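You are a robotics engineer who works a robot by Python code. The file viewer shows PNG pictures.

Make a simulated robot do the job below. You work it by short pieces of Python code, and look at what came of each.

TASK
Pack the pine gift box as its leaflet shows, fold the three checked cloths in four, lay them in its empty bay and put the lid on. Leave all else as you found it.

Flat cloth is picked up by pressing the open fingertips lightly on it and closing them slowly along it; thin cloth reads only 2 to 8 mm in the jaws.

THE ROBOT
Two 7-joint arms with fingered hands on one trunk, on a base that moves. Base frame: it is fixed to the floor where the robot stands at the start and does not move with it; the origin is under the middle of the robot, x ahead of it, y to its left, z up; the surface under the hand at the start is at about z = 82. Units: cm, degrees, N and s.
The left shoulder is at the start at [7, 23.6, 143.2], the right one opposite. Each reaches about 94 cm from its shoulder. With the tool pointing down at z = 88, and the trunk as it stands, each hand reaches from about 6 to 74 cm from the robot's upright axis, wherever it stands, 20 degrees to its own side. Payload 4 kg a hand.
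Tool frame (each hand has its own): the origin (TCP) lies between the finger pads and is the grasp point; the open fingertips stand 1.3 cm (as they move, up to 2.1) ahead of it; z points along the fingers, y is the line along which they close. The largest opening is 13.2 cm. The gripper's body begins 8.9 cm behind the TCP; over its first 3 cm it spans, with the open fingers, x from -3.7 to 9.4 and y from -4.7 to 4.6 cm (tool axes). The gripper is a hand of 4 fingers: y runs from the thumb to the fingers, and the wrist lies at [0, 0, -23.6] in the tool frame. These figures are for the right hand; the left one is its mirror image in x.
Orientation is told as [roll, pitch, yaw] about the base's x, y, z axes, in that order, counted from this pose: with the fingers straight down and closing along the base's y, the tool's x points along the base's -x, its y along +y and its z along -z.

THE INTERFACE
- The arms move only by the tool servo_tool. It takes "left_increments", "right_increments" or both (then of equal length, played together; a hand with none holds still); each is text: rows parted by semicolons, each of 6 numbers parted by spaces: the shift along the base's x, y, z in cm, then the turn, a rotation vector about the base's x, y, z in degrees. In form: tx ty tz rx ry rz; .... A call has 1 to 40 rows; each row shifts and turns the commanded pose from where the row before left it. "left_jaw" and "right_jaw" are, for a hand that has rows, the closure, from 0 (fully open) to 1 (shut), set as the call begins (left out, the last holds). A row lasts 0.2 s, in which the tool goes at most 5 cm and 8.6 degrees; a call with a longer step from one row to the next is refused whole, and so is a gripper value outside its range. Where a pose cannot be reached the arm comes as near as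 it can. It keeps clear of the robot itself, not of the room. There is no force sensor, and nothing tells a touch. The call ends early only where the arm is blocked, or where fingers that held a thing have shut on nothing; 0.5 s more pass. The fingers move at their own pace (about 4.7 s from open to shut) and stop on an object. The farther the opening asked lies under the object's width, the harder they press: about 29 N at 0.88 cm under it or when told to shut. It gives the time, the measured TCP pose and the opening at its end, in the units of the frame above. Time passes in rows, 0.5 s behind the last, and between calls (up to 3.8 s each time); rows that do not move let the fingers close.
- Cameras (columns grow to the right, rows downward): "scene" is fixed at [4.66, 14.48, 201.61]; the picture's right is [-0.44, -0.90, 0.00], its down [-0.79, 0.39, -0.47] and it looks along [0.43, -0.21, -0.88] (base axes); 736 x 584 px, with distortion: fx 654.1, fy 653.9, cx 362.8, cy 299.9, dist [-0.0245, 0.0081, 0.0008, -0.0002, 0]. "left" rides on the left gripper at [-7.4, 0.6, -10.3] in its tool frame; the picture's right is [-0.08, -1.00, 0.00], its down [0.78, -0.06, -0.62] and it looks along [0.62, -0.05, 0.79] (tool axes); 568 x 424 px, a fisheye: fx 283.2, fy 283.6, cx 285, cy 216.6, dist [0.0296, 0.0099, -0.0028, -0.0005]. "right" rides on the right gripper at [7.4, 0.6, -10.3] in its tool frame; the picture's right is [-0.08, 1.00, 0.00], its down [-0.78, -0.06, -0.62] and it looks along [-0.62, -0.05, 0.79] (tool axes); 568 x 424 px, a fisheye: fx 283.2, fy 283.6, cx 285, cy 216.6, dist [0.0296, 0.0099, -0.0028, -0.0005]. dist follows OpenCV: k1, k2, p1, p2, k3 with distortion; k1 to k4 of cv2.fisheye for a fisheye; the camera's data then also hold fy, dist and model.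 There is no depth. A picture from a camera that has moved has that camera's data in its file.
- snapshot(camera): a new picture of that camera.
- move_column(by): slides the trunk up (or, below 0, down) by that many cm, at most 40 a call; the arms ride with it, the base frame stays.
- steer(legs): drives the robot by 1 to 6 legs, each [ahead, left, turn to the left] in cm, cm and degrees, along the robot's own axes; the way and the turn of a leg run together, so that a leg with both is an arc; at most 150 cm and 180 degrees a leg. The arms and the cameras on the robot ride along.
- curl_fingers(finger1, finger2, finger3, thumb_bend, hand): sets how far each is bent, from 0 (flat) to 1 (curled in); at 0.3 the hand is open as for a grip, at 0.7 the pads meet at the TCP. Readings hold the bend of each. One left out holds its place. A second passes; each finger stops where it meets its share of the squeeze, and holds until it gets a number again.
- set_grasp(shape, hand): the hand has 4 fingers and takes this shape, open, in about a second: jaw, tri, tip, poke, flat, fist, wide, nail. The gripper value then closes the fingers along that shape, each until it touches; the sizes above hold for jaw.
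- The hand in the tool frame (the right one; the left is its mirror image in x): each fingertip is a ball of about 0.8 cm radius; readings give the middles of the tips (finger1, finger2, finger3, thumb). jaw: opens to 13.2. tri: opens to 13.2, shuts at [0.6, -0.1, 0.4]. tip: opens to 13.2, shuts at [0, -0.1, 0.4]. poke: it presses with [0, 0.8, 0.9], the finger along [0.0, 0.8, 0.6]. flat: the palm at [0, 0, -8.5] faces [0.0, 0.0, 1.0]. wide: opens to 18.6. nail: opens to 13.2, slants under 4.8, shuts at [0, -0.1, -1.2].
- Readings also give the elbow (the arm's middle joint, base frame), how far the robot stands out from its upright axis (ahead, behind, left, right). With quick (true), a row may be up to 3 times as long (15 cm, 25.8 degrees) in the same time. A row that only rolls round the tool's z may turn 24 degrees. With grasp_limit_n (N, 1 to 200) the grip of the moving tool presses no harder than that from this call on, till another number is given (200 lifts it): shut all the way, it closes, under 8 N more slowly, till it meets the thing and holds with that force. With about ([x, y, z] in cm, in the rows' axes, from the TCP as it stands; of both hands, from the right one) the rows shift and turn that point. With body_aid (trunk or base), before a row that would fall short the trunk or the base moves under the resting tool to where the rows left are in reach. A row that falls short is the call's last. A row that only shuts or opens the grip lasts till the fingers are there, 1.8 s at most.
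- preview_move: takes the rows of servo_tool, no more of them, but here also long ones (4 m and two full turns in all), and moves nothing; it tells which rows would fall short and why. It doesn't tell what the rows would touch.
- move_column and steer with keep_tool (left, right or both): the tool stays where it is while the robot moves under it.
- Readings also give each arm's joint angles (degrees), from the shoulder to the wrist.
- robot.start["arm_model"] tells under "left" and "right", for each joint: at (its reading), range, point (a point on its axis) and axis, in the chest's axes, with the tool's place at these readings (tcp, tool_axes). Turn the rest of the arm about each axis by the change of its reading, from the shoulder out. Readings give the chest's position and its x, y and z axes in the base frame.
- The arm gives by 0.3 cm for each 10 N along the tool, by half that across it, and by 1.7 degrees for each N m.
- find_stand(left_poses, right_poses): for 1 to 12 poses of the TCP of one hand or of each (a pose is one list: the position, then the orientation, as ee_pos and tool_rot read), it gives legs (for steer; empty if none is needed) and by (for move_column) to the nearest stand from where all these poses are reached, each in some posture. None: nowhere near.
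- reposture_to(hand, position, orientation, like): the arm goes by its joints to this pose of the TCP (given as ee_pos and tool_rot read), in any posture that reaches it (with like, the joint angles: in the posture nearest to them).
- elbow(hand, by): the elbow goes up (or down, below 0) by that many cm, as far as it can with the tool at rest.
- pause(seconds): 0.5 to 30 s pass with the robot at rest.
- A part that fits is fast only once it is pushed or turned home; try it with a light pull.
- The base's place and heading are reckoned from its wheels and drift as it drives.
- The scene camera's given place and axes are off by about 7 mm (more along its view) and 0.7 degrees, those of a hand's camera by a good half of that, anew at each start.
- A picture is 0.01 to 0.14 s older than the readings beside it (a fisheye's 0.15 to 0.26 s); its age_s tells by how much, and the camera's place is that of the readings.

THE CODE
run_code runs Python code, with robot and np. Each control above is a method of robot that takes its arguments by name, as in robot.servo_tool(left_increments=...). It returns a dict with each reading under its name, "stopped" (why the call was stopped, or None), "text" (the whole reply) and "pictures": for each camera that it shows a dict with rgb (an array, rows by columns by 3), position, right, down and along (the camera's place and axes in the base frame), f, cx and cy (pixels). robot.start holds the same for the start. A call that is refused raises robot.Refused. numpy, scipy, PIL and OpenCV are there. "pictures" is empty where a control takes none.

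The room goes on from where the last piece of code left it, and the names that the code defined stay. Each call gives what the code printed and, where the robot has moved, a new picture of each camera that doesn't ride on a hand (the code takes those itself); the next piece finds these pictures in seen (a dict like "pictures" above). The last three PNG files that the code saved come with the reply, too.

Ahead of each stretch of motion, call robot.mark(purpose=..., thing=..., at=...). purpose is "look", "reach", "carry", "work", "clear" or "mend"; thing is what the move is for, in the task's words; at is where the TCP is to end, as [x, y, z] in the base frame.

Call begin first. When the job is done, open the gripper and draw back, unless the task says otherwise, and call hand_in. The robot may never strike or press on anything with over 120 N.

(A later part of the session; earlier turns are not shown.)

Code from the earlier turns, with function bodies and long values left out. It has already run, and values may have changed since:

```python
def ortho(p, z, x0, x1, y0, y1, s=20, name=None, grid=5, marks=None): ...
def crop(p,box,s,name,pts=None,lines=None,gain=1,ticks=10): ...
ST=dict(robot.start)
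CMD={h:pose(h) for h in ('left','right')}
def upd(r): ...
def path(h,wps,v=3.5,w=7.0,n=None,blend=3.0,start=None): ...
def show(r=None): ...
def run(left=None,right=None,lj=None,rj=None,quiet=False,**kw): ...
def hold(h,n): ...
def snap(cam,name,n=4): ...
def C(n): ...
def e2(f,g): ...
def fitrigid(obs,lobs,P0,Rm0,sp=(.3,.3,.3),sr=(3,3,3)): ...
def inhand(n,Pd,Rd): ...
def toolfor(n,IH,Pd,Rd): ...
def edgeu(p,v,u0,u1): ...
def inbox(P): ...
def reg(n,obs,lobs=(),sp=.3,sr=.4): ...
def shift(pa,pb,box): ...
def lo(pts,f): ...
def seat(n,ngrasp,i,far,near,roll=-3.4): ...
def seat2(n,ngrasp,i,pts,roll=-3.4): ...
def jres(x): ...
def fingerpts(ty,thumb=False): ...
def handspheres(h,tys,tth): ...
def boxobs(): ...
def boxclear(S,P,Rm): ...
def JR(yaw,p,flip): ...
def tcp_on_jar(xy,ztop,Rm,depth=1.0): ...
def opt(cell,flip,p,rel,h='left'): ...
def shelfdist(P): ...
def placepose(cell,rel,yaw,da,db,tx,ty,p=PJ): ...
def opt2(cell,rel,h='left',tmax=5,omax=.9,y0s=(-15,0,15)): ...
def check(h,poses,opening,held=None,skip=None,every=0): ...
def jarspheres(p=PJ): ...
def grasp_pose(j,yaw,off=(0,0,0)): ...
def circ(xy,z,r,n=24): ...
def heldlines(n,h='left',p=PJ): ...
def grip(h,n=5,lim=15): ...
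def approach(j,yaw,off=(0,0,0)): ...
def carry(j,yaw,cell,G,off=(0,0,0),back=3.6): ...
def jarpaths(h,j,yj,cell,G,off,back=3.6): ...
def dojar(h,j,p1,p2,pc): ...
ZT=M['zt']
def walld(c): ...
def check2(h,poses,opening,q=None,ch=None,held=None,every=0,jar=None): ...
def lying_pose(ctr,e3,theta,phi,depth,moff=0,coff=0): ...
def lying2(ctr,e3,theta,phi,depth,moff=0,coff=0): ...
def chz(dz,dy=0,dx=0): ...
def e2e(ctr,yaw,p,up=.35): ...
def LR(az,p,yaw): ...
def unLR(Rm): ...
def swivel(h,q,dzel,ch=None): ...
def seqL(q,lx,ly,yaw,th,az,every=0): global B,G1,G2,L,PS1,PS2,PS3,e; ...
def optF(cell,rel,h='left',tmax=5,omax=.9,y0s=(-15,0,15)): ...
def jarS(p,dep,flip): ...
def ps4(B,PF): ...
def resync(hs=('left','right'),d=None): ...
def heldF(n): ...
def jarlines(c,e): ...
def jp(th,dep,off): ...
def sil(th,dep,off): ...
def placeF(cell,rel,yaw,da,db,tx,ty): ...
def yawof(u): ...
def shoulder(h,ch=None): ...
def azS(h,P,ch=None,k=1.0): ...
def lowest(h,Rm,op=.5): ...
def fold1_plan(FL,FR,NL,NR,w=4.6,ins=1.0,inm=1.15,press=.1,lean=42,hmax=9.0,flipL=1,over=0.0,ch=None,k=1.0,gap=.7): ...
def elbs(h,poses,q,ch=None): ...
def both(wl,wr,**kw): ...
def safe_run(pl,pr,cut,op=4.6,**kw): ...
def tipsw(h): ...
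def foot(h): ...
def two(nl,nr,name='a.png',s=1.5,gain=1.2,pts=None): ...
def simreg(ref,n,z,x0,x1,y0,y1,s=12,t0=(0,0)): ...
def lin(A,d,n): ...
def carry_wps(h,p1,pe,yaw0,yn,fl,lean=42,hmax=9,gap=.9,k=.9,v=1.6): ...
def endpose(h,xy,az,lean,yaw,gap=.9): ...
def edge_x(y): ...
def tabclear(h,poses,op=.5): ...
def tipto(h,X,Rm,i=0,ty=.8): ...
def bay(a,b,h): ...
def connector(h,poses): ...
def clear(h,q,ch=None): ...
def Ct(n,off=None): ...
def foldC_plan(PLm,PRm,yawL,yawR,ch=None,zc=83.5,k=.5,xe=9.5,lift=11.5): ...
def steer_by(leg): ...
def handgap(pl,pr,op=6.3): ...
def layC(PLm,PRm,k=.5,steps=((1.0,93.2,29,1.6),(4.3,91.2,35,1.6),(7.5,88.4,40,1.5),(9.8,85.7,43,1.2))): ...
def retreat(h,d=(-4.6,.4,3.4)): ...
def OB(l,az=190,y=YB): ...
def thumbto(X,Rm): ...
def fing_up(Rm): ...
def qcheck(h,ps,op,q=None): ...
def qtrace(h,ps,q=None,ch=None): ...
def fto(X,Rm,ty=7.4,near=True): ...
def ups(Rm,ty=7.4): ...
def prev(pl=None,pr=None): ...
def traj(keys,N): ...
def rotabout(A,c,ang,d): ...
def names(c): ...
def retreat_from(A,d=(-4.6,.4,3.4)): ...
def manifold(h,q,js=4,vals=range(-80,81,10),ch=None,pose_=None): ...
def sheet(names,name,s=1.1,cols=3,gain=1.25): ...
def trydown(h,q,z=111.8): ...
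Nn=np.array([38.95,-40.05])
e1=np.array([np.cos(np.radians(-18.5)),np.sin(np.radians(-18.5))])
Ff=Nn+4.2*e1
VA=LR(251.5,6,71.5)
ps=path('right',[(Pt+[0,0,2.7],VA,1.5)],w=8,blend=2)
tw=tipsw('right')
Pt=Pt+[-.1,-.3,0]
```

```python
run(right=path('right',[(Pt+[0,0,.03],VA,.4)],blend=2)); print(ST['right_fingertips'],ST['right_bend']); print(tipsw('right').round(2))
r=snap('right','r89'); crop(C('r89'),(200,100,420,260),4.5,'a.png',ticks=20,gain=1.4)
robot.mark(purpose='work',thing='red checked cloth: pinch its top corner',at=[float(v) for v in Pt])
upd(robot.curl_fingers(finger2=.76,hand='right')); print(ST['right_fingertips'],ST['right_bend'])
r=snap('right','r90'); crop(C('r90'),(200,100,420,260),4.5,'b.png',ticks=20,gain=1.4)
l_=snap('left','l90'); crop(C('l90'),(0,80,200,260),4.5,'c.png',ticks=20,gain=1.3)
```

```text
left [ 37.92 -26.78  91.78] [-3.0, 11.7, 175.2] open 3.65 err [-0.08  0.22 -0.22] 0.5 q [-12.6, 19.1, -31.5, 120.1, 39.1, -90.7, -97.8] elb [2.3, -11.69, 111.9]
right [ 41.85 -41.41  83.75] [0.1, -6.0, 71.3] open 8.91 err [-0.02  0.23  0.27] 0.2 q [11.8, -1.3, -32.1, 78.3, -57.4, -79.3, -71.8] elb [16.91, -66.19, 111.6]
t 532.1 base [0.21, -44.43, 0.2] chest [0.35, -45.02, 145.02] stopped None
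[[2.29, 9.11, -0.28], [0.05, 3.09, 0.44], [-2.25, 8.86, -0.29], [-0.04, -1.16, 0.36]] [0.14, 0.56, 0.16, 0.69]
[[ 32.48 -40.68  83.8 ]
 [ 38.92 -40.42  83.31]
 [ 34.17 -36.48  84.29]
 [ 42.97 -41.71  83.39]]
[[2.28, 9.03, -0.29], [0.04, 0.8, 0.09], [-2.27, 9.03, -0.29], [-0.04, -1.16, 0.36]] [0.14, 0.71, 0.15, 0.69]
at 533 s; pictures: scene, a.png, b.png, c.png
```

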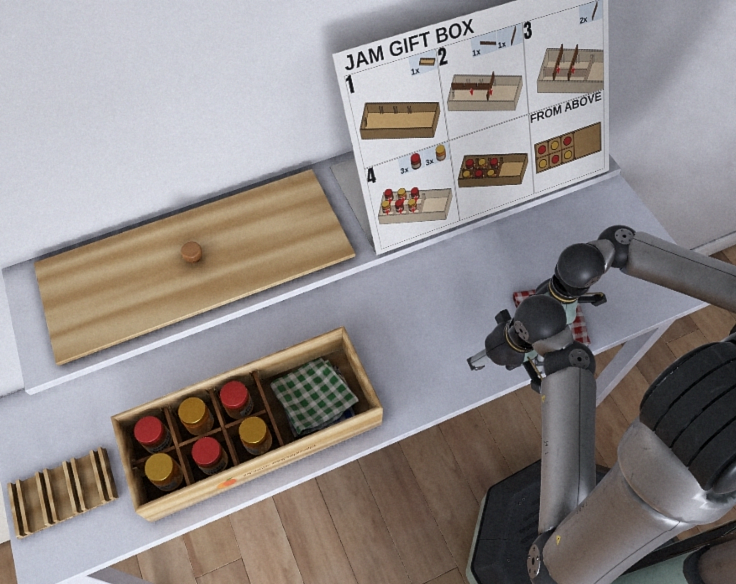

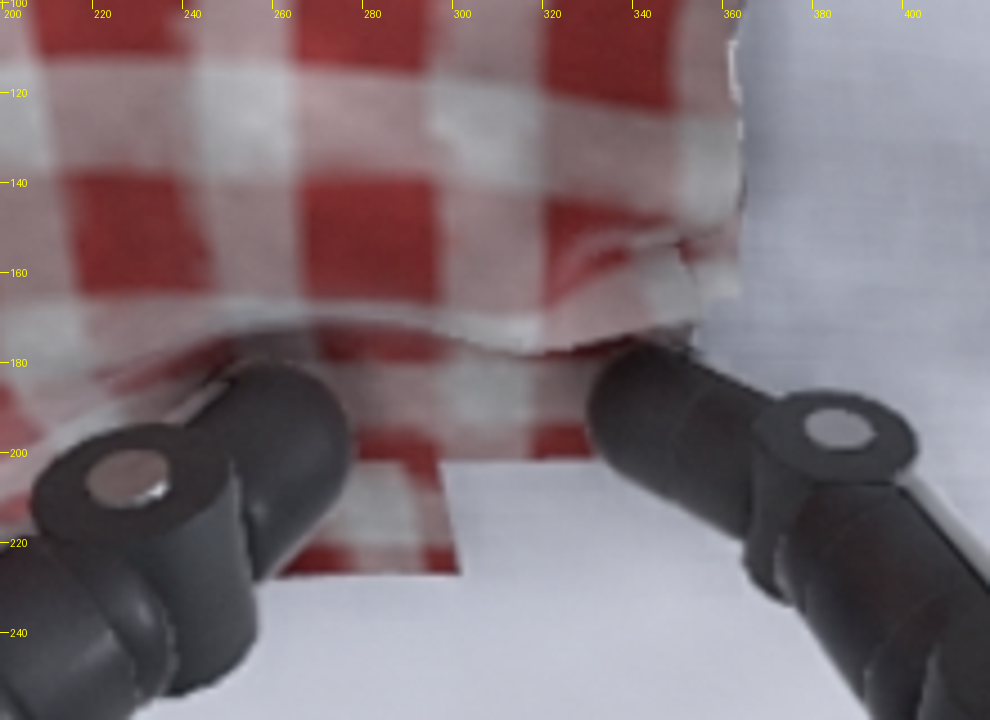

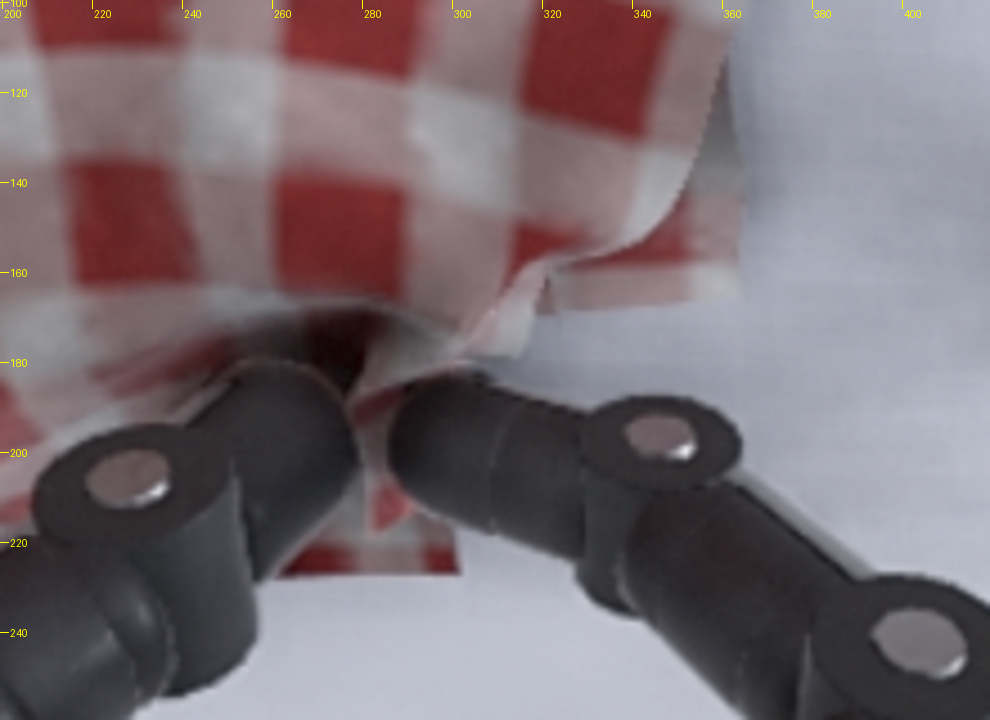

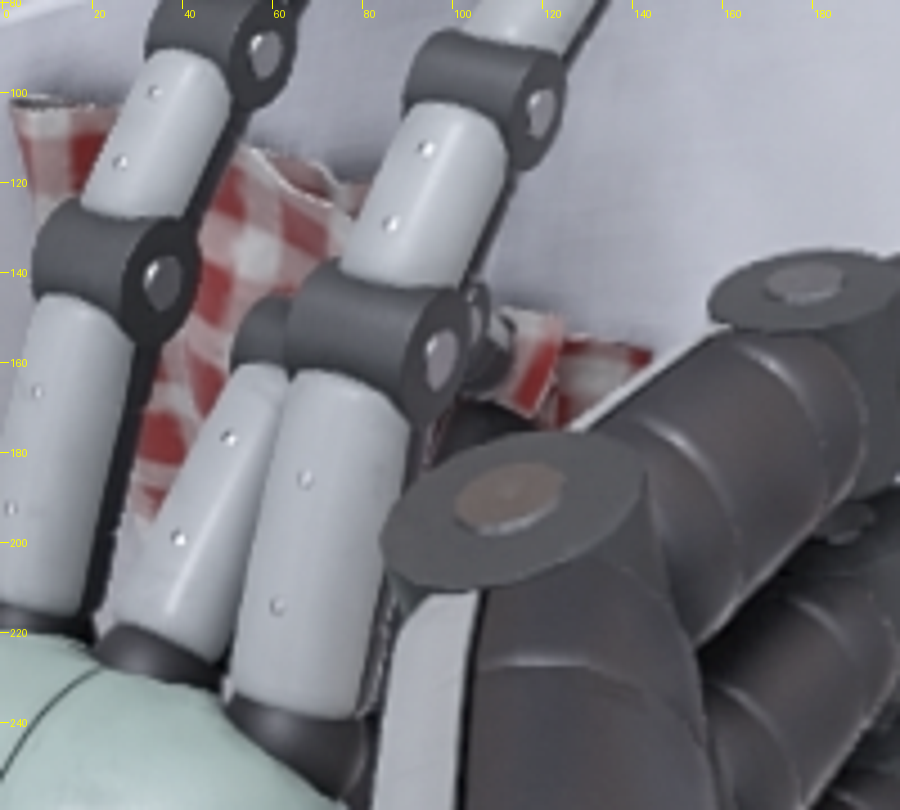

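```python
upd(robot.curl_fingers(finger2=.75,thumb_bend=.72,hand='right')); print(ST['right_fingertips'],ST['right_bend'])
r=snap('right','r91'); crop(C('r91'),(200,100,420,260),4.5,'a.png',ticks=20,gain=1.4)
for az,l in ((250,8),(220,10),(190,10)):
    w1=[([41.3,-42.3,86.2],LR(251,6,66),1.0),([40.0,-45.0,89.5],LR(az,l,45),1.6)]
    w2=[([38.5,-50,92.0],LR(az,l,10),1.8),([37.5,-56,91.5],LR(az,l,-20),1.8),([37.0,-61,89.0],LR(az,l,-40),1.6)]
    ps=path('right',w1+w2,w=8,blend=2)
    print(az,l,len(ps),qtrace('right',ps)[1],handgap([CMD['left']]*len(ps),ps,2))
```

```text
[[2.28, 9.03, -0.29], [-0.06, 0.71, 0.23], [-2.27, 9.03, -0.29], [-0.02, -1.07, 0.36]] [0.14, 0.71, 0.15, 0.69]
250 8 20 {'q2min': -14, 'lim': 9, 'shelf': 6.8, 'ik': np.float64(0.0), 'end': [-16, -13, 8, 113, -31, -95, -30]} (np.float64(4.7), 0)
220 10 20 {'q2min': -8, 'lim': 15, 'shelf': 7.1, 'ik': np.float64(0.0), 'end': [-19, -8, 3, 115, -28, -89, -27]} (np.float64(4.7), 0)
190 10 20 {'q2min': -4, 'lim': 19, 'shelf': 7.1, 'ik': np.float64(0.0), 'end': [-19, 5, -9, 116, -23, -87, -17]} (np.float64(4.7), 0)
at 534 s; pictures: scene, a.png
```

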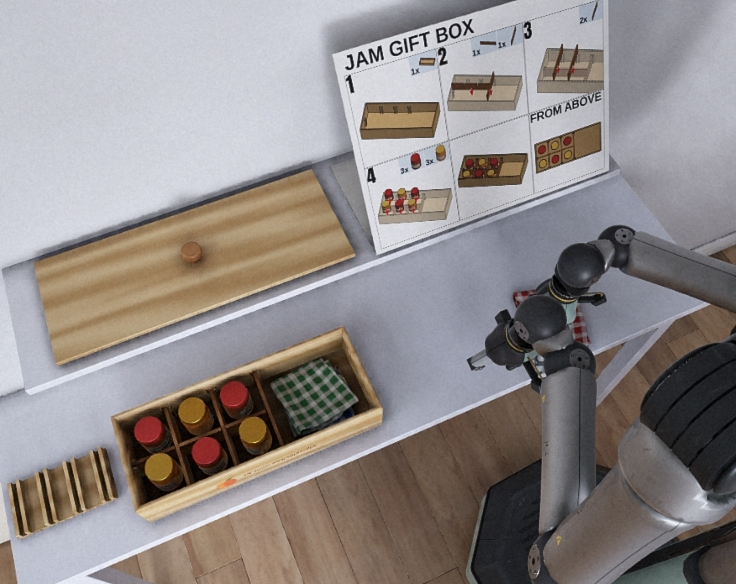

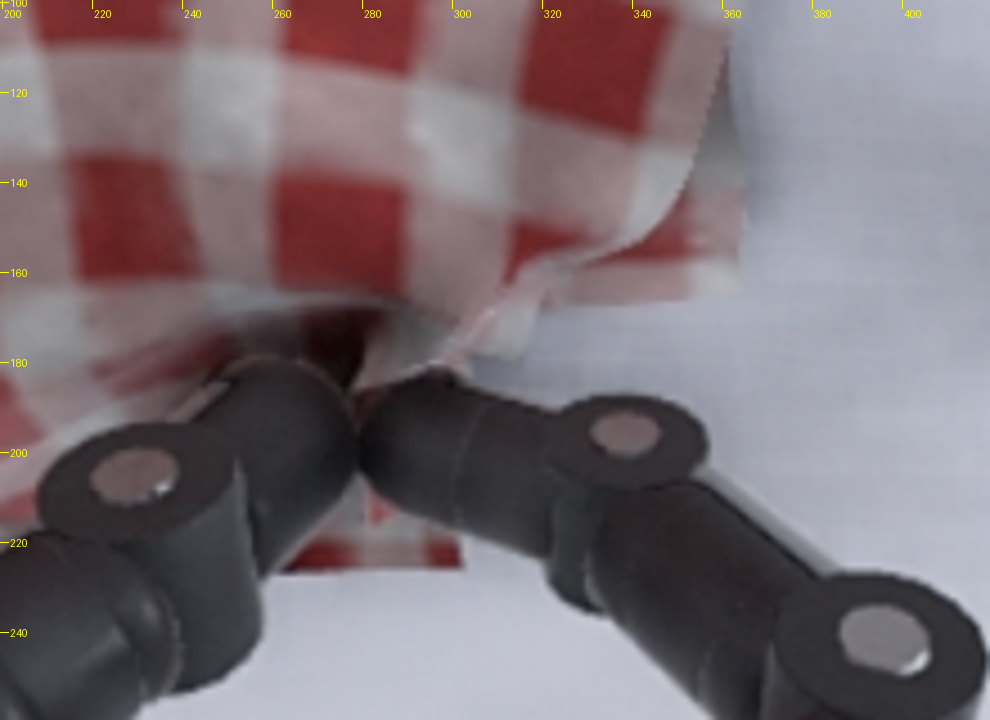

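```python
w1=[([41.3,-42.4,86.4],LR(245,6,66),.7)]
ps=path('right',w1,w=8,blend=2)
robot.mark(purpose='work',thing='red checked cloth: open the uneven fold',at=[37.0,-61,89.0])
run(right=ps); print(ST['right_fingertips'],ST['right_bend'])
r=snap('right','r92'); crop(C('r92'),(160,40,420,260),4,'a.png',ticks=20,gain=1.4)
l_=snap('left','l92'); crop(C('l92'),(0,80,200,260),4.5,'b.png',ticks=20,gain=1.3)
```

```text
left [ 37.94 -26.76  91.78] [-3.0, 11.7, 175.2] open 3.65 err [-0.06  0.24 -0.22] 0.5 q [-12.6, 19.1, -31.5, 120.1, 39.1, -90.7, -97.8] elb [2.3, -11.69, 111.89]
right [ 41.24 -42.19  86.41] [-0.1, -6.0, 66.1] open 8.93 err [-0.06  0.21  0.01] 0.1 q [6.9, -4.6, -24.8, 85.2, -61.5, -87.1, -69.1] elb [14.19, -64.51, 111.1]
t 536.2 base [0.2, -44.43, 0.2] chest [0.37, -45.0, 145.04] stopped None
[[2.28, 9.03, -0.29], [-0.03, 0.57, 0.16], [-2.27, 9.03, -0.29], [-0.02, -1.07, 0.36]] [0.14, 0.72, 0.15, 0.7]
at 538 s; pictures: scene, a.png, b.png
```

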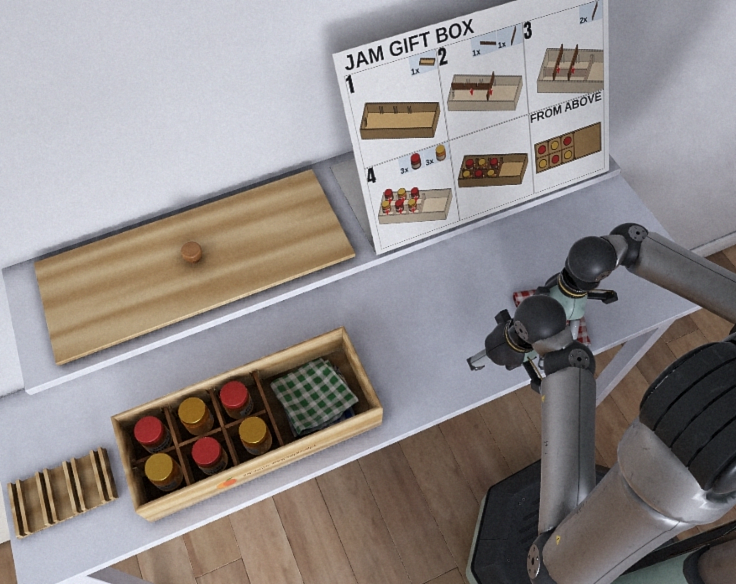

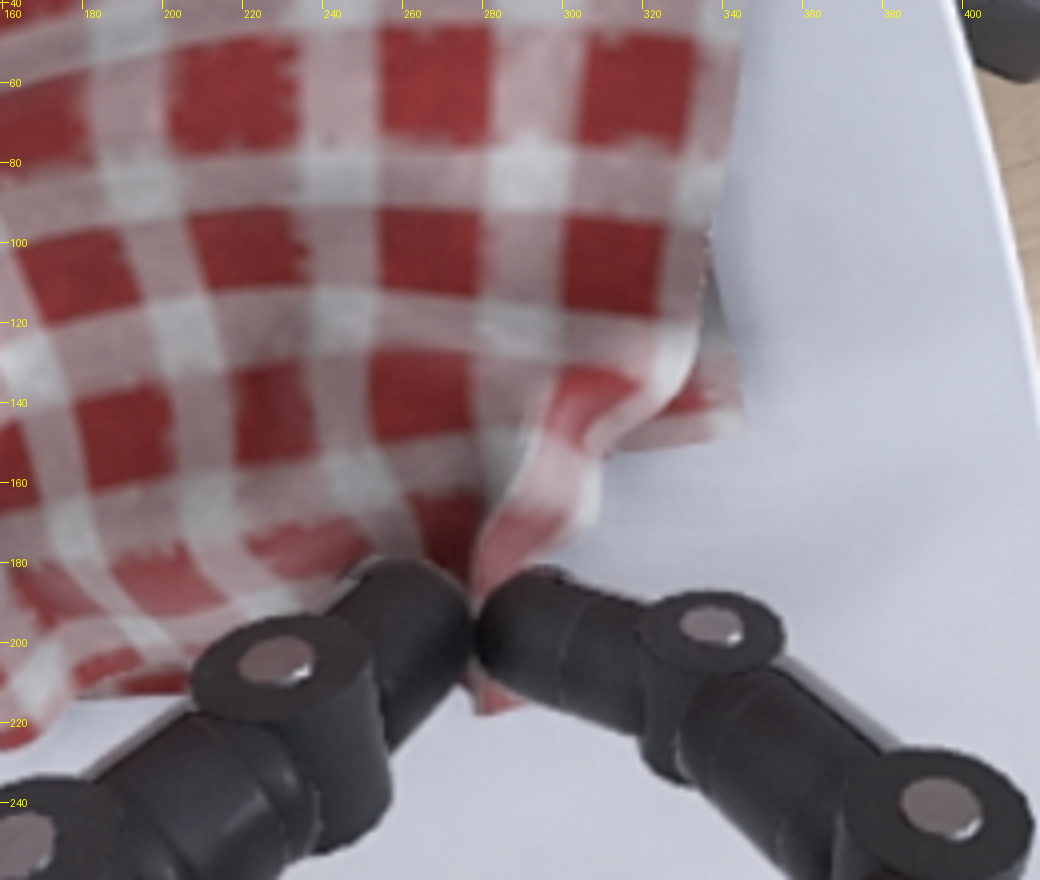

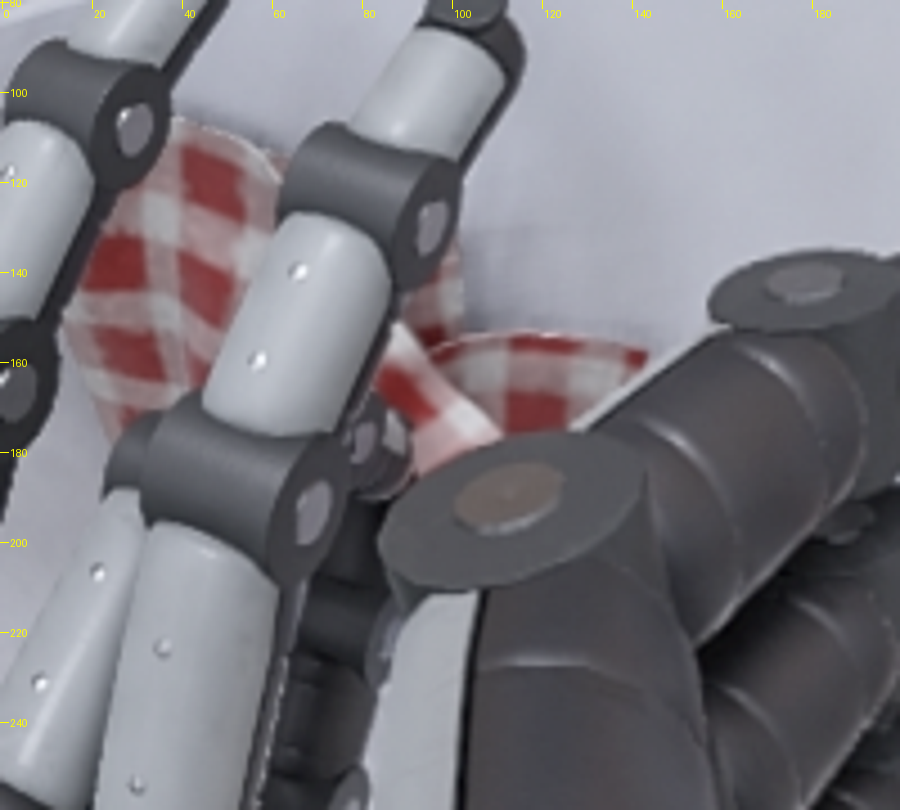

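```python
for az,l,ye in ((190,10,60),(170,10,60),(150,8,60),(170,10,40),(170,14,75)):
    w2=[([40.2,-45.2,89.5],LR(215,7,64),1.4),([38.6,-50,91.8],LR(az,l,ye+3),1.6),([37.6,-56,91.3],LR(az,l,ye),1.6),([37.2,-60.5,89.0],LR(az,l,ye),1.5)]
    ps=path('right',w2,w=8,blend=2)
    print(az,l,ye,len(ps),qtrace('right',ps)[1],handgap([CMD['left']]*len(ps),ps,2))
```

```text
190 10 60 16 {'q2min': -6, 'lim': 14, 'shelf': 7.1, 'ik': np.float64(0.0), 'end': [-13, 0, 0, 112, -70, -88, -80]} (np.float64(5.8), 0)
170 10 60 16 {'q2min': -6, 'lim': 15, 'shelf': 7.1, 'ik': np.float64(0.0), 'end': [-12, 4, -6, 112, -68, -90, -75]} (np.float64(5.8), 0)
150 8 60 16 {'q2min': -7, 'lim': 10, 'shelf': 7.1, 'ik': np.float64(0.0), 'end': [-11, -1, -4, 110, -68, -97, -79]} (np.float64(5.8), 0)
170 10 40 16 {'q2min': -6, 'lim': 16, 'shelf': 7.1, 'ik': np.float64(0.0), 'end': [-13, 5, -8, 113, -60, -90, -61]} (np.float64(5.8), 0)
170 14 75 16 {'q2min': -6, 'lim': 11, 'shelf': 7.1, 'ik': np.float64(0.0), 'end': [-8, 16, -18, 113, -71, -84, -71]} (np.float64(5.8), 0)
at 538 s; pictures: none, as the robot has not moved
```

```python
w2=[([40.2,-45.2,89.5],LR(200,9,60),1.4),([38.6,-50,91.8],LR(178,13,52),1.6),([37.6,-56,91.3],LR(170,13,48),1.6),([37.2,-60.5,89.0],LR(170,12,45),1.5)]
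ps=path('right',w2,w=8,blend=2); print(qtrace('right',ps)[1],prev(pr=ps))
run(right=ps); print(ST['right_fingertips'],ST['right_bend'])
r=snap('right','r93'); l_=snap('left','l93'); s=snap('scene','s93'); two('l93','r93','a.png')
ortho(C('l93'),ZT+.4,30,54,-62,-34,s=30,name='b.png',grid=2); ortho(s,ZT+.4,30,54,-66,-34,s=28,name='c.png',grid=2)
```

```text
{'q2min': -4, 'lim': 19, 'shelf': 7.1, 'ik': np.float64(0.0), 'end': [-12, 11, -12, 113, -59, -87, -60]} every row is in reach
left [ 37.92 -26.83  91.8 ] [-3.0, 11.7, 175.2] open 3.65 err [-0.08  0.17 -0.2 ] 0.5 q [-12.6, 19.0, -31.5, 120.0, 39.1, -90.7, -97.8] elb [2.3, -11.8, 111.9]
right [ 37.15 -60.41  88.99] [-9.8, -7.0, 45.6] open 8.93 err [-0.05  0.09 -0.01] 0.2 q [-12.4, 10.9, -12.3, 114.0, -59.4, -86.9, -60.0] elb [2.89, -74.51, 110.99]
t 545.2 base [0.2, -44.43, 0.2] chest [0.3, -45.08, 145.03] stopped None
[[2.28, 9.03, -0.29], [-0.03, 0.57, 0.16], [-2.27, 9.03, -0.29], [-0.02, -1.07, 0.36]] [0.14, 0.72, 0.15, 0.7]
at 547 s; pictures: scene, a.png, b.png, c.png
```

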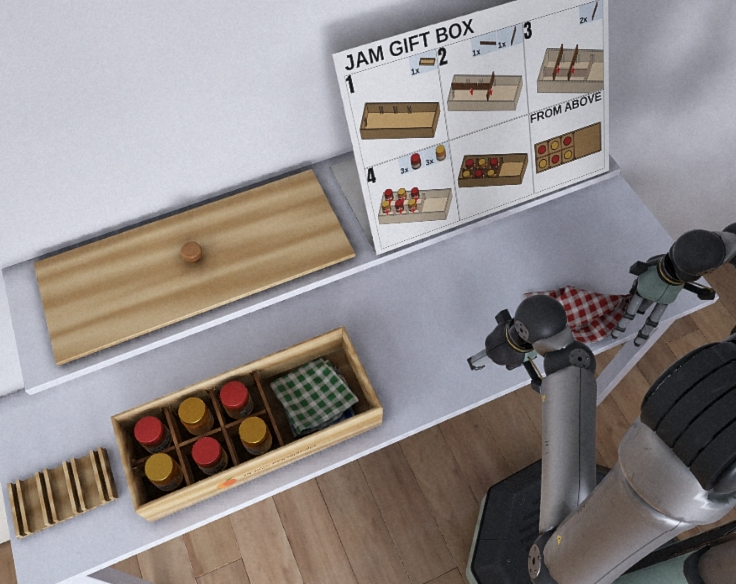

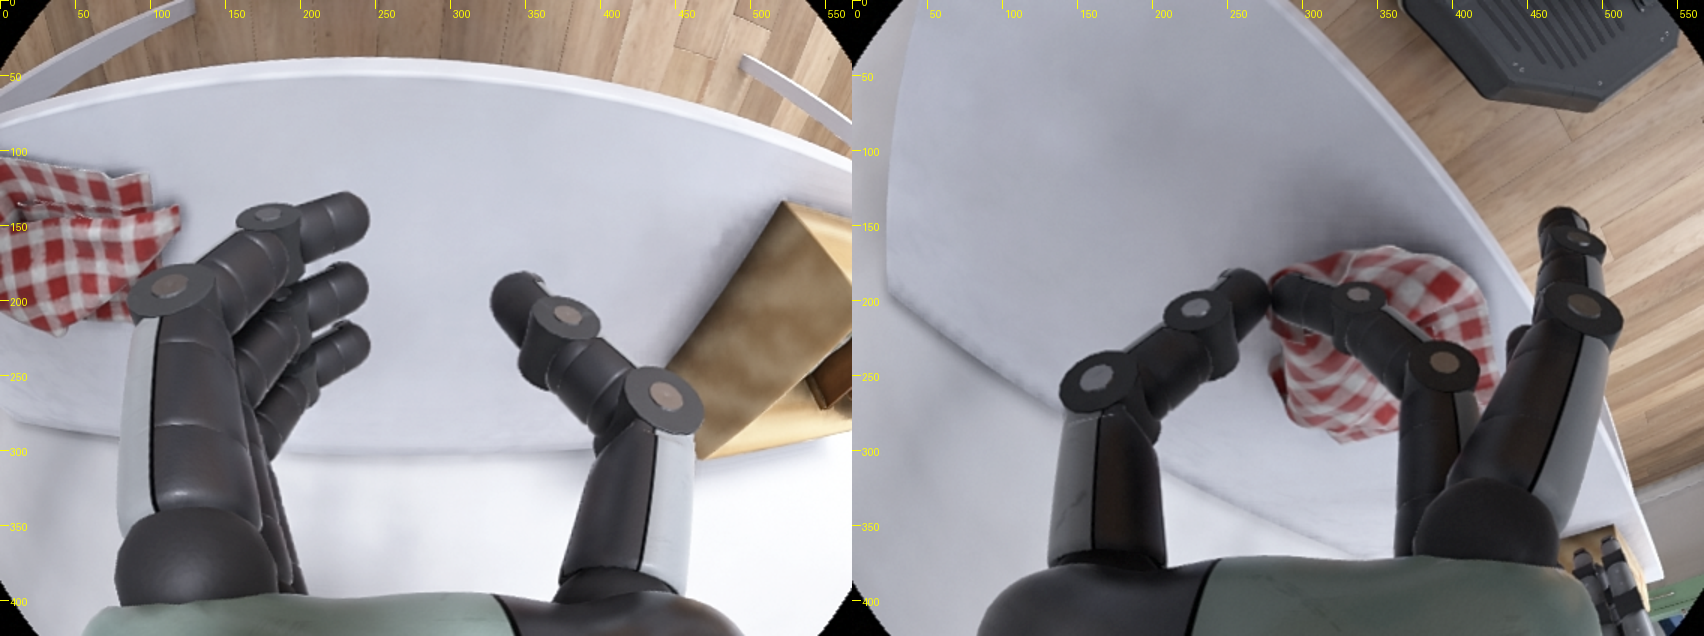

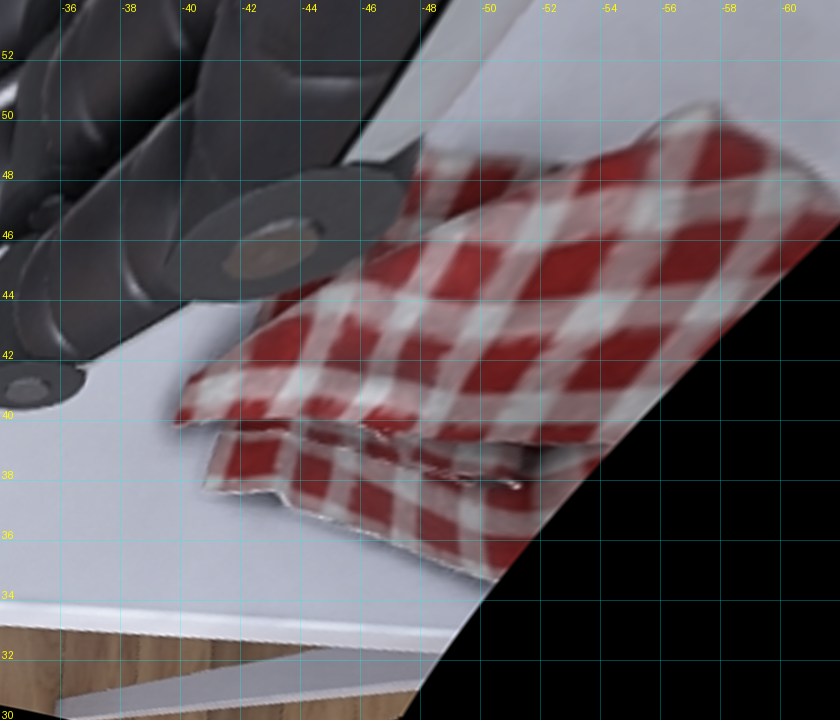

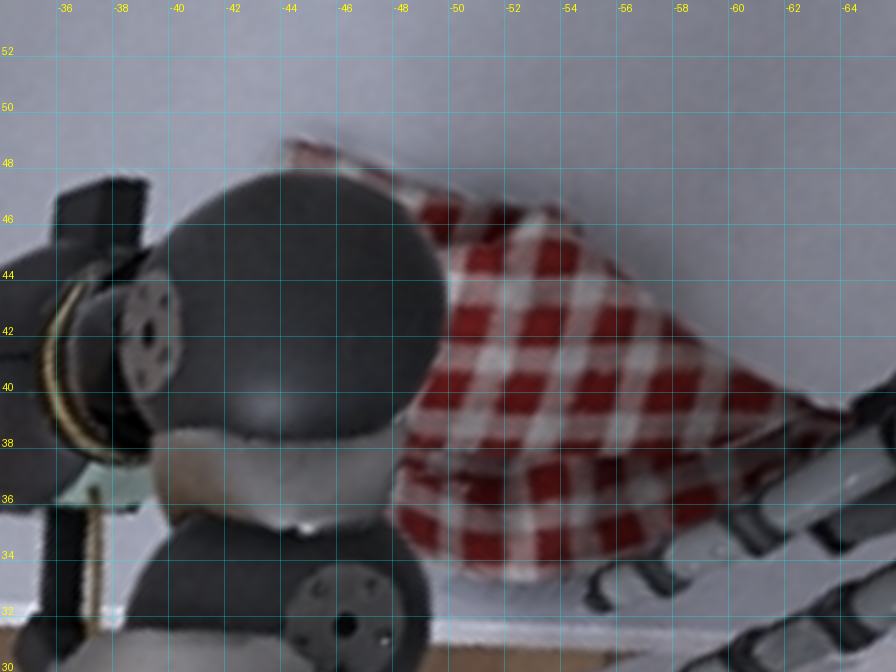

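```python
PD=np.array([37.9,-44.9]); VD=LR(180,0,-195)
pl=path('left',[([37.9,-38,89.5],LR(170,8,-191),3),(np.r_[PD+[0,.5],86.6],LR(170,1,-195),2),(np.r_[PD,85.2],VD,1.0)],w=6,blend=2.5)
print(len(pl),qtrace('left',pl+[(np.r_[PD,83.5],VD)])[1],handgap(pl,[CMD['right']]*len(pl),3.7)); print(prev(pl=pl)); print(tipsw('right').round(1))
```

```text
12 {'q2min': -1, 'lim': 21, 'shelf': 9.5, 'ik': np.float64(0.0), 'end': [1, -1, -43, 89, 32, -90, -94]} (np.float64(4.5), 11)
every row is in reach
[[ 29.3 -55.7  87.5]
 [ 36.8 -60.   88.7]
 [ 32.4 -52.4  88. ]
 [ 38.  -61.2  88.8]]
at 551 s; pictures: scene
```

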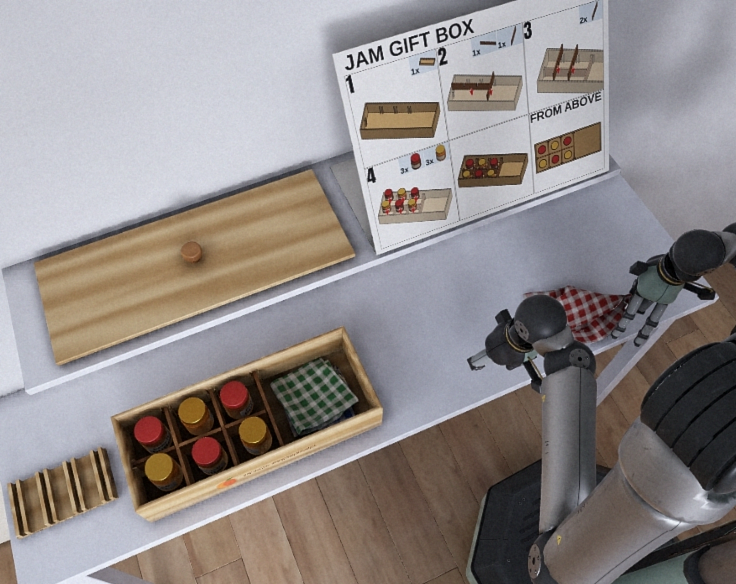

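```python
pr=path('right',[([37.3,-60.5,89.0],LR(170,14,70))],n=len(pl),blend=2.5); print(qtrace('right',pr)[1],prev(pl,pr))
robot.mark(purpose='reach',thing='red checked cloth, bottom corner',at=[37.9,-44.9,83.6])
run(left=pl,right=pr)
r=snap('right','r94'); l_=snap('left','l94'); two('l94','r94','b.png'); tw=tipsw('left'); print(tw.round(2))
ortho(C('l94'),ZT+.3,32,45,-52,-38,s=60,name='a.png',grid=1,marks=list(tw))
```

```text
{'q2min': 11, 'lim': 16, 'shelf': 13.8, 'ik': np.float64(0.0), 'end': [-8, 16, -18, 113, -68, -84, -70]} every row is in reach
left [ 37.89 -44.69  85.05] [0.1, 0.2, 165.3] open 3.65 err [-0.01  0.21 -0.15] 0.4 q [0.8, 1.0, -44.3, 92.5, 29.6, -92.5, -90.3] elb [9.8, -23.09, 110.3]
right [ 37.2  -60.39  89.08] [-13.5, -2.7, 70.1] open 8.91 err [-0.1   0.11  0.08] 0.5 q [-9.2, 15.3, -16.5, 113.6, -68.6, -84.6, -70.2] elb [4.79, -77.0, 111.3]
t 558.6 base [0.2, -44.43, 0.2] chest [0.35, -45.2, 145.03] stopped None
[[ 34.98 -46.78  84.58]
 [ 37.18 -47.31  84.69]
 [ 39.44 -47.8   84.6 ]
 [ 38.65 -41.92  84.6 ]]
at 560 s; pictures: scene, b.png, a.png
```

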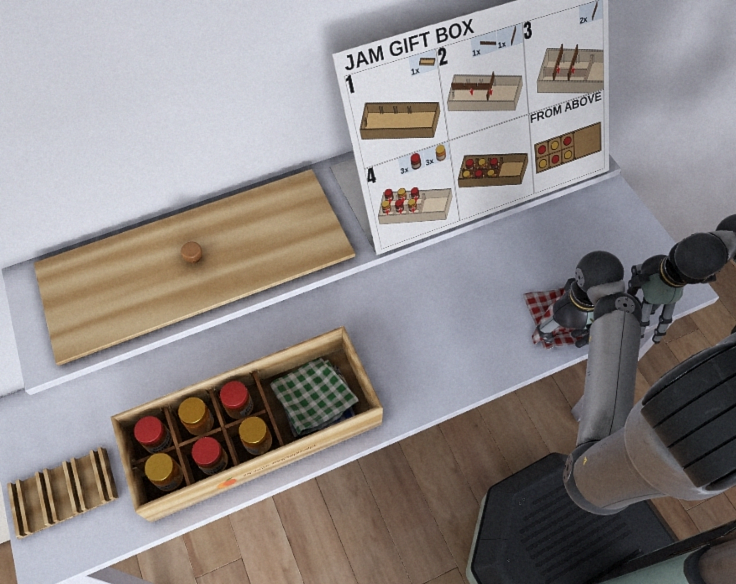

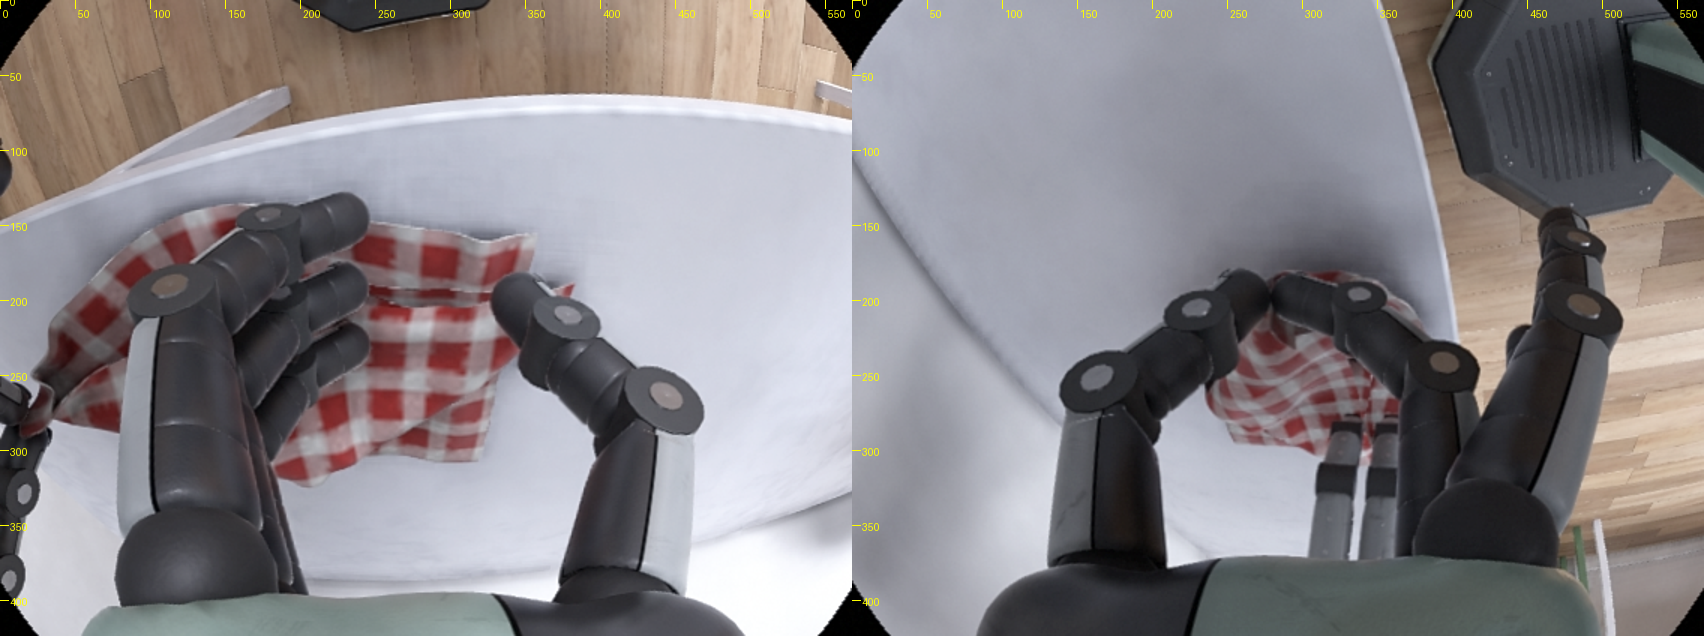

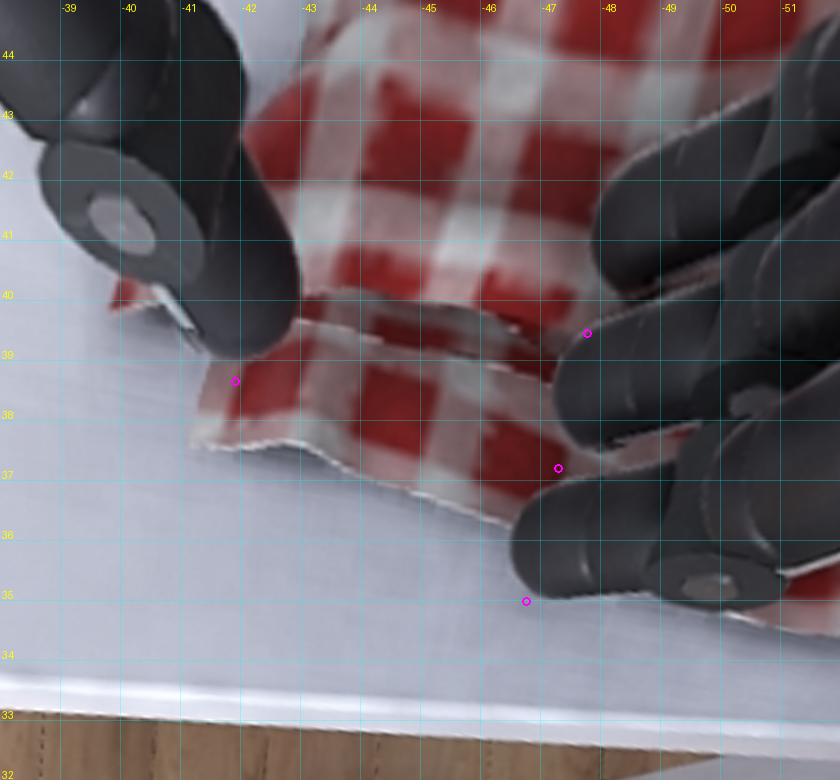

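```python
PD=np.array([37.8,-45.35]); VD=LR(165,2,-195)
run(left=path('left',[(np.r_[PD,84.6],VD,.6),(np.r_[PD,83.55],VD,.6)],blend=2),quiet=True); print(tipsw('left').round(2))
robot.mark(purpose='work',thing='red checked cloth: pinch its bottom corner',at=[37.8,-45.35,83.55])
run(left=hold('left',9),lj=.975,grasp_limit_n=16,quiet=True)
upd(robot.curl_fingers(finger2=.76,thumb_bend=.71,hand='left')); show(); print(ST['left_fingertips'],ST['right_fingertips'])
l_=snap('left','l95'); crop(C('l95'),(130,90,430,330),3.5,'a.png',ticks=20,gain=1.3)
```

```text
[[ 34.88 -47.27  83.09]
 [ 37.08 -47.79  83.27]
 [ 39.34 -48.28  83.26]
 [ 38.54 -42.4   83.2 ]]
left [ 37.8  -45.25  83.65] [0.1, 2.0, 165.3] open 1.28 err [0.  0.1 0.1] 0.3 q [-0.3, 0.4, -44.3, 90.8, 29.2, -88.2, -89.9] elb [9.11, -23.39, 110.29]
right [ 37.2  -60.34  89.03] [-13.5, -2.7, 70.1] open 8.91 err [-0.1   0.16  0.03] 0.5 q [-9.0, 15.4, -16.8, 113.5, -68.4, -84.6, -70.0] elb [4.9, -77.0, 111.3]
t 570.1 base [0.2, -44.43, 0.2] chest [0.32, -45.19, 145.04] stopped None
[[-2.3, 0.73, 0.53], [-0.02, 0.98, 0.47], [2.33, 1.13, 0.48], [0.03, -0.85, 0.24]] [[2.28, 9.03, -0.29], [0.06, 0.7, 0.17], [-2.27, 9.03, -0.29], [-0.02, -1.07, 0.36]]
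at 570 s; pictures: scene, a.png
```

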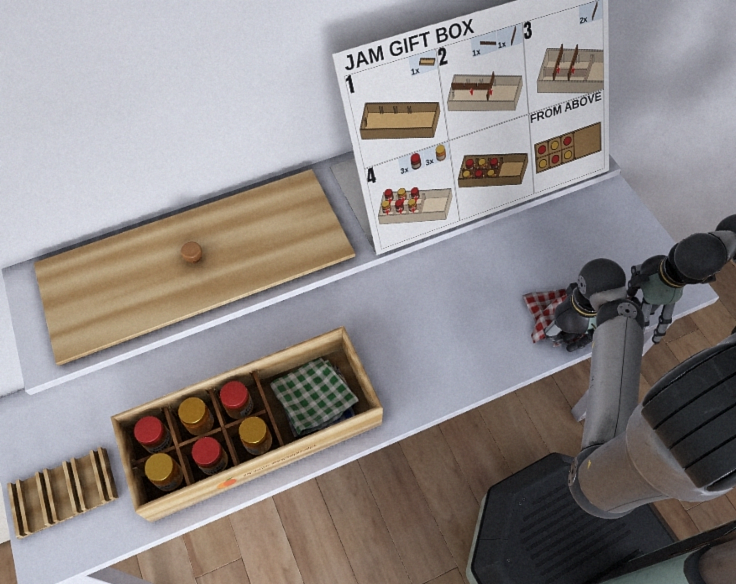

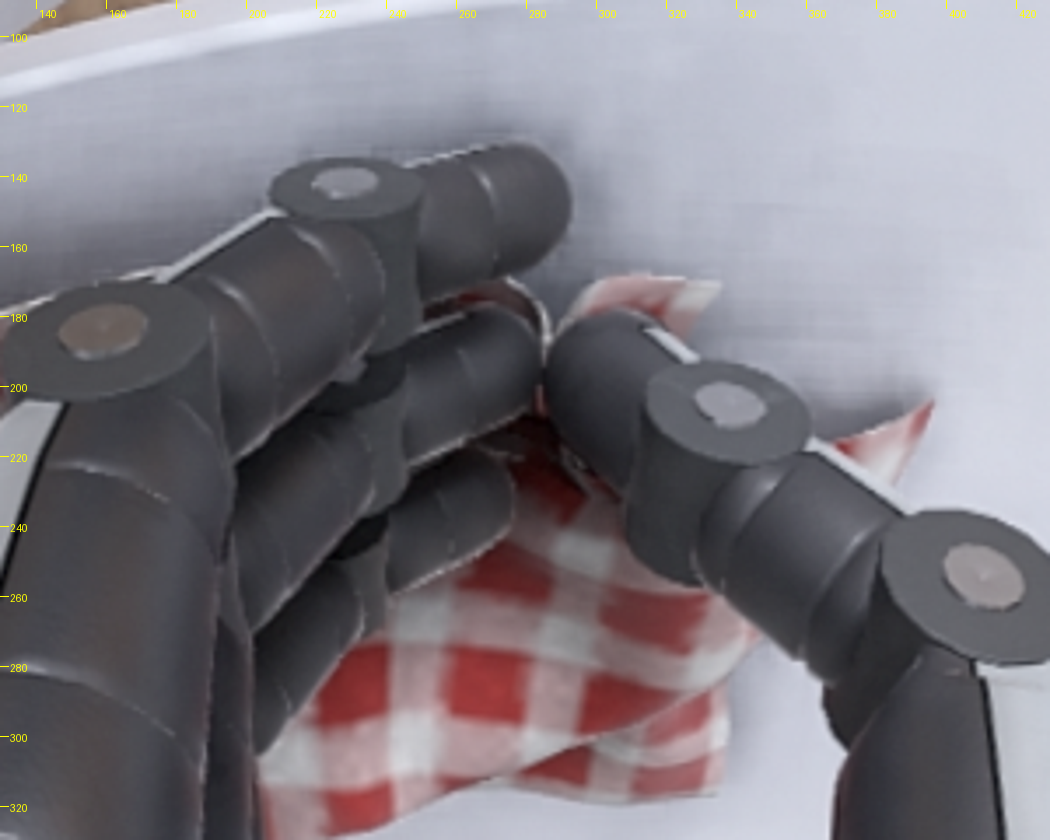

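```python
def hangplan(l,azl,azr,xe,ze,yl=-38.0,yr_=55):
    wl=[([37.7,-44.6,86.5],LR(165,4,-193),1.0),([37.2,-42.5,91],LR(azl,l*.5,-190),1.6),([35.5,yl-1.5,97],LR(azl,l*.85,-187),1.8),([xe+.5,yl,ze],LR(azl,l,-184),1.8)]
    wr=[([37.2,-60.4,89.6],LR(170,14,68),.2),([36.7,-59.2,92.3],LR(azr,(14+l)/2,64),.85),([34.8,yl-18.4,97.5],LR(azr,l*.9,yr_+3),1.8),([xe-.5,yl-17.0,ze+.3],LR(azr,l,yr_),1.8)]
    return both(wl,wr,blend=2.5)
for l,azl,azr,xe,ze in ((15,170,180,30,99),(25,160,190,30,99),(25,180,180,30,99),(25,180,170,31,101),(35,170,180,37,107),(45,170,180,38,107),(10,180,180,30,96)):
    pl,pr=hangplan(l,azl,azr,xe,ze); d=[np.linalg.norm(a[0]-b[0]) for a,b in zip(pl,pr)]
    print((l,azl,azr,xe,ze),len(pl),round(max(d),1),handgap(pl,pr,1),'\n  ',qtrace('left',pl)[1],'\n  ',qtrace('right',pr)[1])
```

```text
(15, 170, 180, 30, 99) 16 17.0 (np.float64(4.7), 2) 
   {'q2min': 0, 'lim': 9, 'shelf': 10.8, 'ik': np.float64(0.0), 'end': [7, 33, -69, 135, 31, -99, -52]} 
   {'q2min': -10, 'lim': 8, 'shelf': 12.8, 'ik': np.float64(0.0), 'end': [-27, -7, -11, 136, -67, -104, -74]}
(25, 160, 190, 30, 99) 16 17.0 (np.float64(4.7), 2) 
   {'q2min': 0, 'lim': 6, 'shelf': 10.8, 'ik': np.float64(0.0), 'end': [17, 44, -85, 138, 31, -84, -37]} 
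   {'q2min': 14, 'lim': 5, 'shelf': 14.4, 'ik': np.float64(0.0), 'end': [-17, 23, -29, 139, -66, -91, -42]}
(25, 180, 180, 30, 99) 16 17.0 (np.float64(4.7), 2) 
   {'q2min': 0, 'lim': 9, 'shelf': 10.8, 'ik': np.float64(0.0), 'end': [34, 38, -101, 135, 23, -96, -18]} 
   {'q2min': 14, 'lim': 6, 'shelf': 14.4, 'ik': np.float64(0.0), 'end': [-16, 22, -33, 138, -64, -97, -43]}
(25, 180, 170, 31, 101) 16 17.0 (np.float64(4.7), 3) 
   {'q2min': 0, 'lim': 7, 'shelf': 10.8, 'ik': np.float64(0.0), 'end': [32, 38, -96, 137, 24, -99, -23]} 
   {'q2min': 14, 'lim': 6, 'shelf': 14.3, 'ik': np.float64(0.0), 'end': [-17, 14, -30, 138, -61, -106, -54]}
(35, 170, 180, 37, 107) 19 17.0 (np.float64(4.7), 2) 
   {'q2min': 0, 'lim': 2, 'shelf': 10.9, 'ik': np.float64(0.0), 'end': [51, 41, -108, 142, 41, -94, -29]} 
   {'q2min': 15, 'lim': 0, 'shelf': 14.4, 'ik': np.float64(0.0), 'end': [8, 37, -55, 144, -20, -100, -62]}
(45, 170, 180, 38, 107) 19 17.1 (np.float64(4.7), 2) 
   {'q2min': 0, 'lim': 0, 'shelf': 10.8, 'ik': np.float64(0.0), 'end': [85, 23, -147, 141, 38, -91, 12]} 
   {'q2min': 15, 'lim': 2, 'shelf': 14.4, 'ik': np.float64(0.0), 'end': [62, 39, -116, 142, -1, -100, -35]}
(10, 180, 180, 30, 96) 16 17.0 (np.float64(4.7), 2) 
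   {'q2min': 0, 'lim': 10, 'shelf': 10.6, 'ik': np.float64(0.0), 'end': [3, 29, -64, 128, 33, -101, -60]} 
   {'q2min': -16, 'lim': 7, 'shelf': 12.0, 'ik': np.float64(0.0), 'end': [-26, -10, -8, 130, -68, -104, -77]}
at 570 s; pictures: none, as the robot has not moved
```

```python
wl=[([37.7,-44.6,86.5],LR(165,4,-193),1.0),([37.2,-42.5,91],LR(168,11,-190),1.6),([34.5,-39.3,98],LR(168,20,-187),1.8)]
wr=[([37.2,-60.4,89.6],LR(170,14,68),.2),([36.7,-59.2,92.3],LR(182,19,60),.85),([33.8,-56.2,98.3],LR(188,23,45),1.8)]
pl,pr=both(wl,wr,blend=2.5); d=[np.linalg.norm(a[0]-b[0]) for a,b in zip(pl,pr)]
print(len(pl),round(max(d),1),handgap(pl,pr,1),'\n  ',qtrace('left',pl)[1],'\n  ',qtrace('right',pr)[1]); print(prev(pl,pr))
```

```text
14 17.0 (np.float64(4.7), 2) 
   {'q2min': 0, 'lim': 15, 'shelf': 10.8, 'ik': np.float64(0.0), 'end': [9, 31, -69, 129, 36, -93, -60]} 
   {'q2min': 14, 'lim': 10, 'shelf': 14.4, 'ik': np.float64(0.0), 'end': [-18, 15, -20, 134, -57, -89, -53]}
every row is in reach
at 570 s; pictures: scene
```

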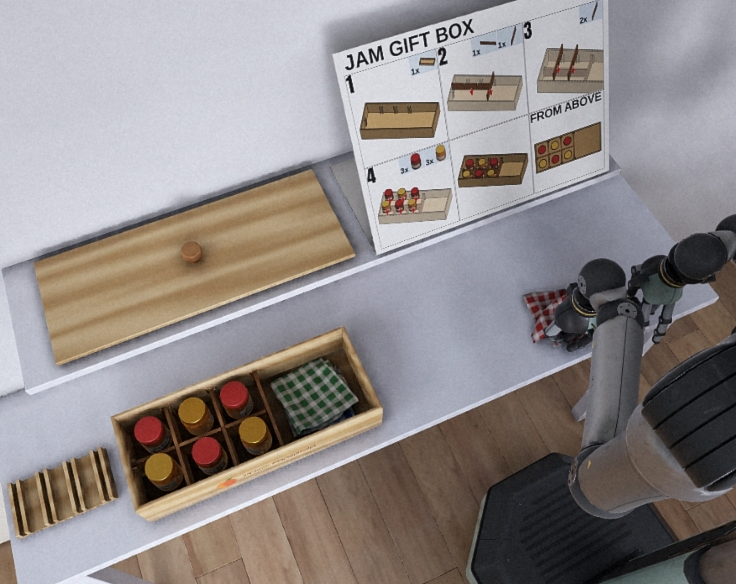

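```python
robot.mark(purpose='work',thing='red checked cloth: lift it open by two corners',at=[34.5,-39.3,98])
run(left=pl,right=pr); print(ST['left_fingertips'],ST['right_fingertips'])
r=snap('right','r96'); l_=snap('left','l96'); s=snap('scene','s96'); two('l96','r96','a.png'); crop(s,(480,220,720,420),4,'b.png',ticks=20,gain=1.2)
```

```text
left [ 34.46 -39.06  97.79] [1.6, 19.8, 173.6] open 1.34 err [-0.04  0.24 -0.21] 0.4 q [12.1, 32.1, -73.6, 129.4, 39.4, -93.6, -59.3] elb [14.3, -5.6, 114.91]
right [ 33.7  -56.02  98.35] [-14.2, -18.2, 47.2] open 8.91 err [-0.1   0.18  0.05] 0.1 q [-19.0, 15.6, -19.5, 134.8, -57.4, -88.9, -52.0] elb [-0.9, -77.0, 112.2]
t 574.2 base [0.2, -44.43, 0.2] chest [0.29, -45.09, 145.05] stopped None
[[-2.3, 0.73, 0.53], [0.0, 0.71, 0.51], [2.33, 1.13, 0.48], [0.02, -0.97, 0.3]] [[2.28, 9.03, -0.29], [0.06, 0.7, 0.17], [-2.27, 9.03, -0.29], [-0.02, -1.07, 0.36]]
at 576 s; pictures: scene, a.png, b.png
```

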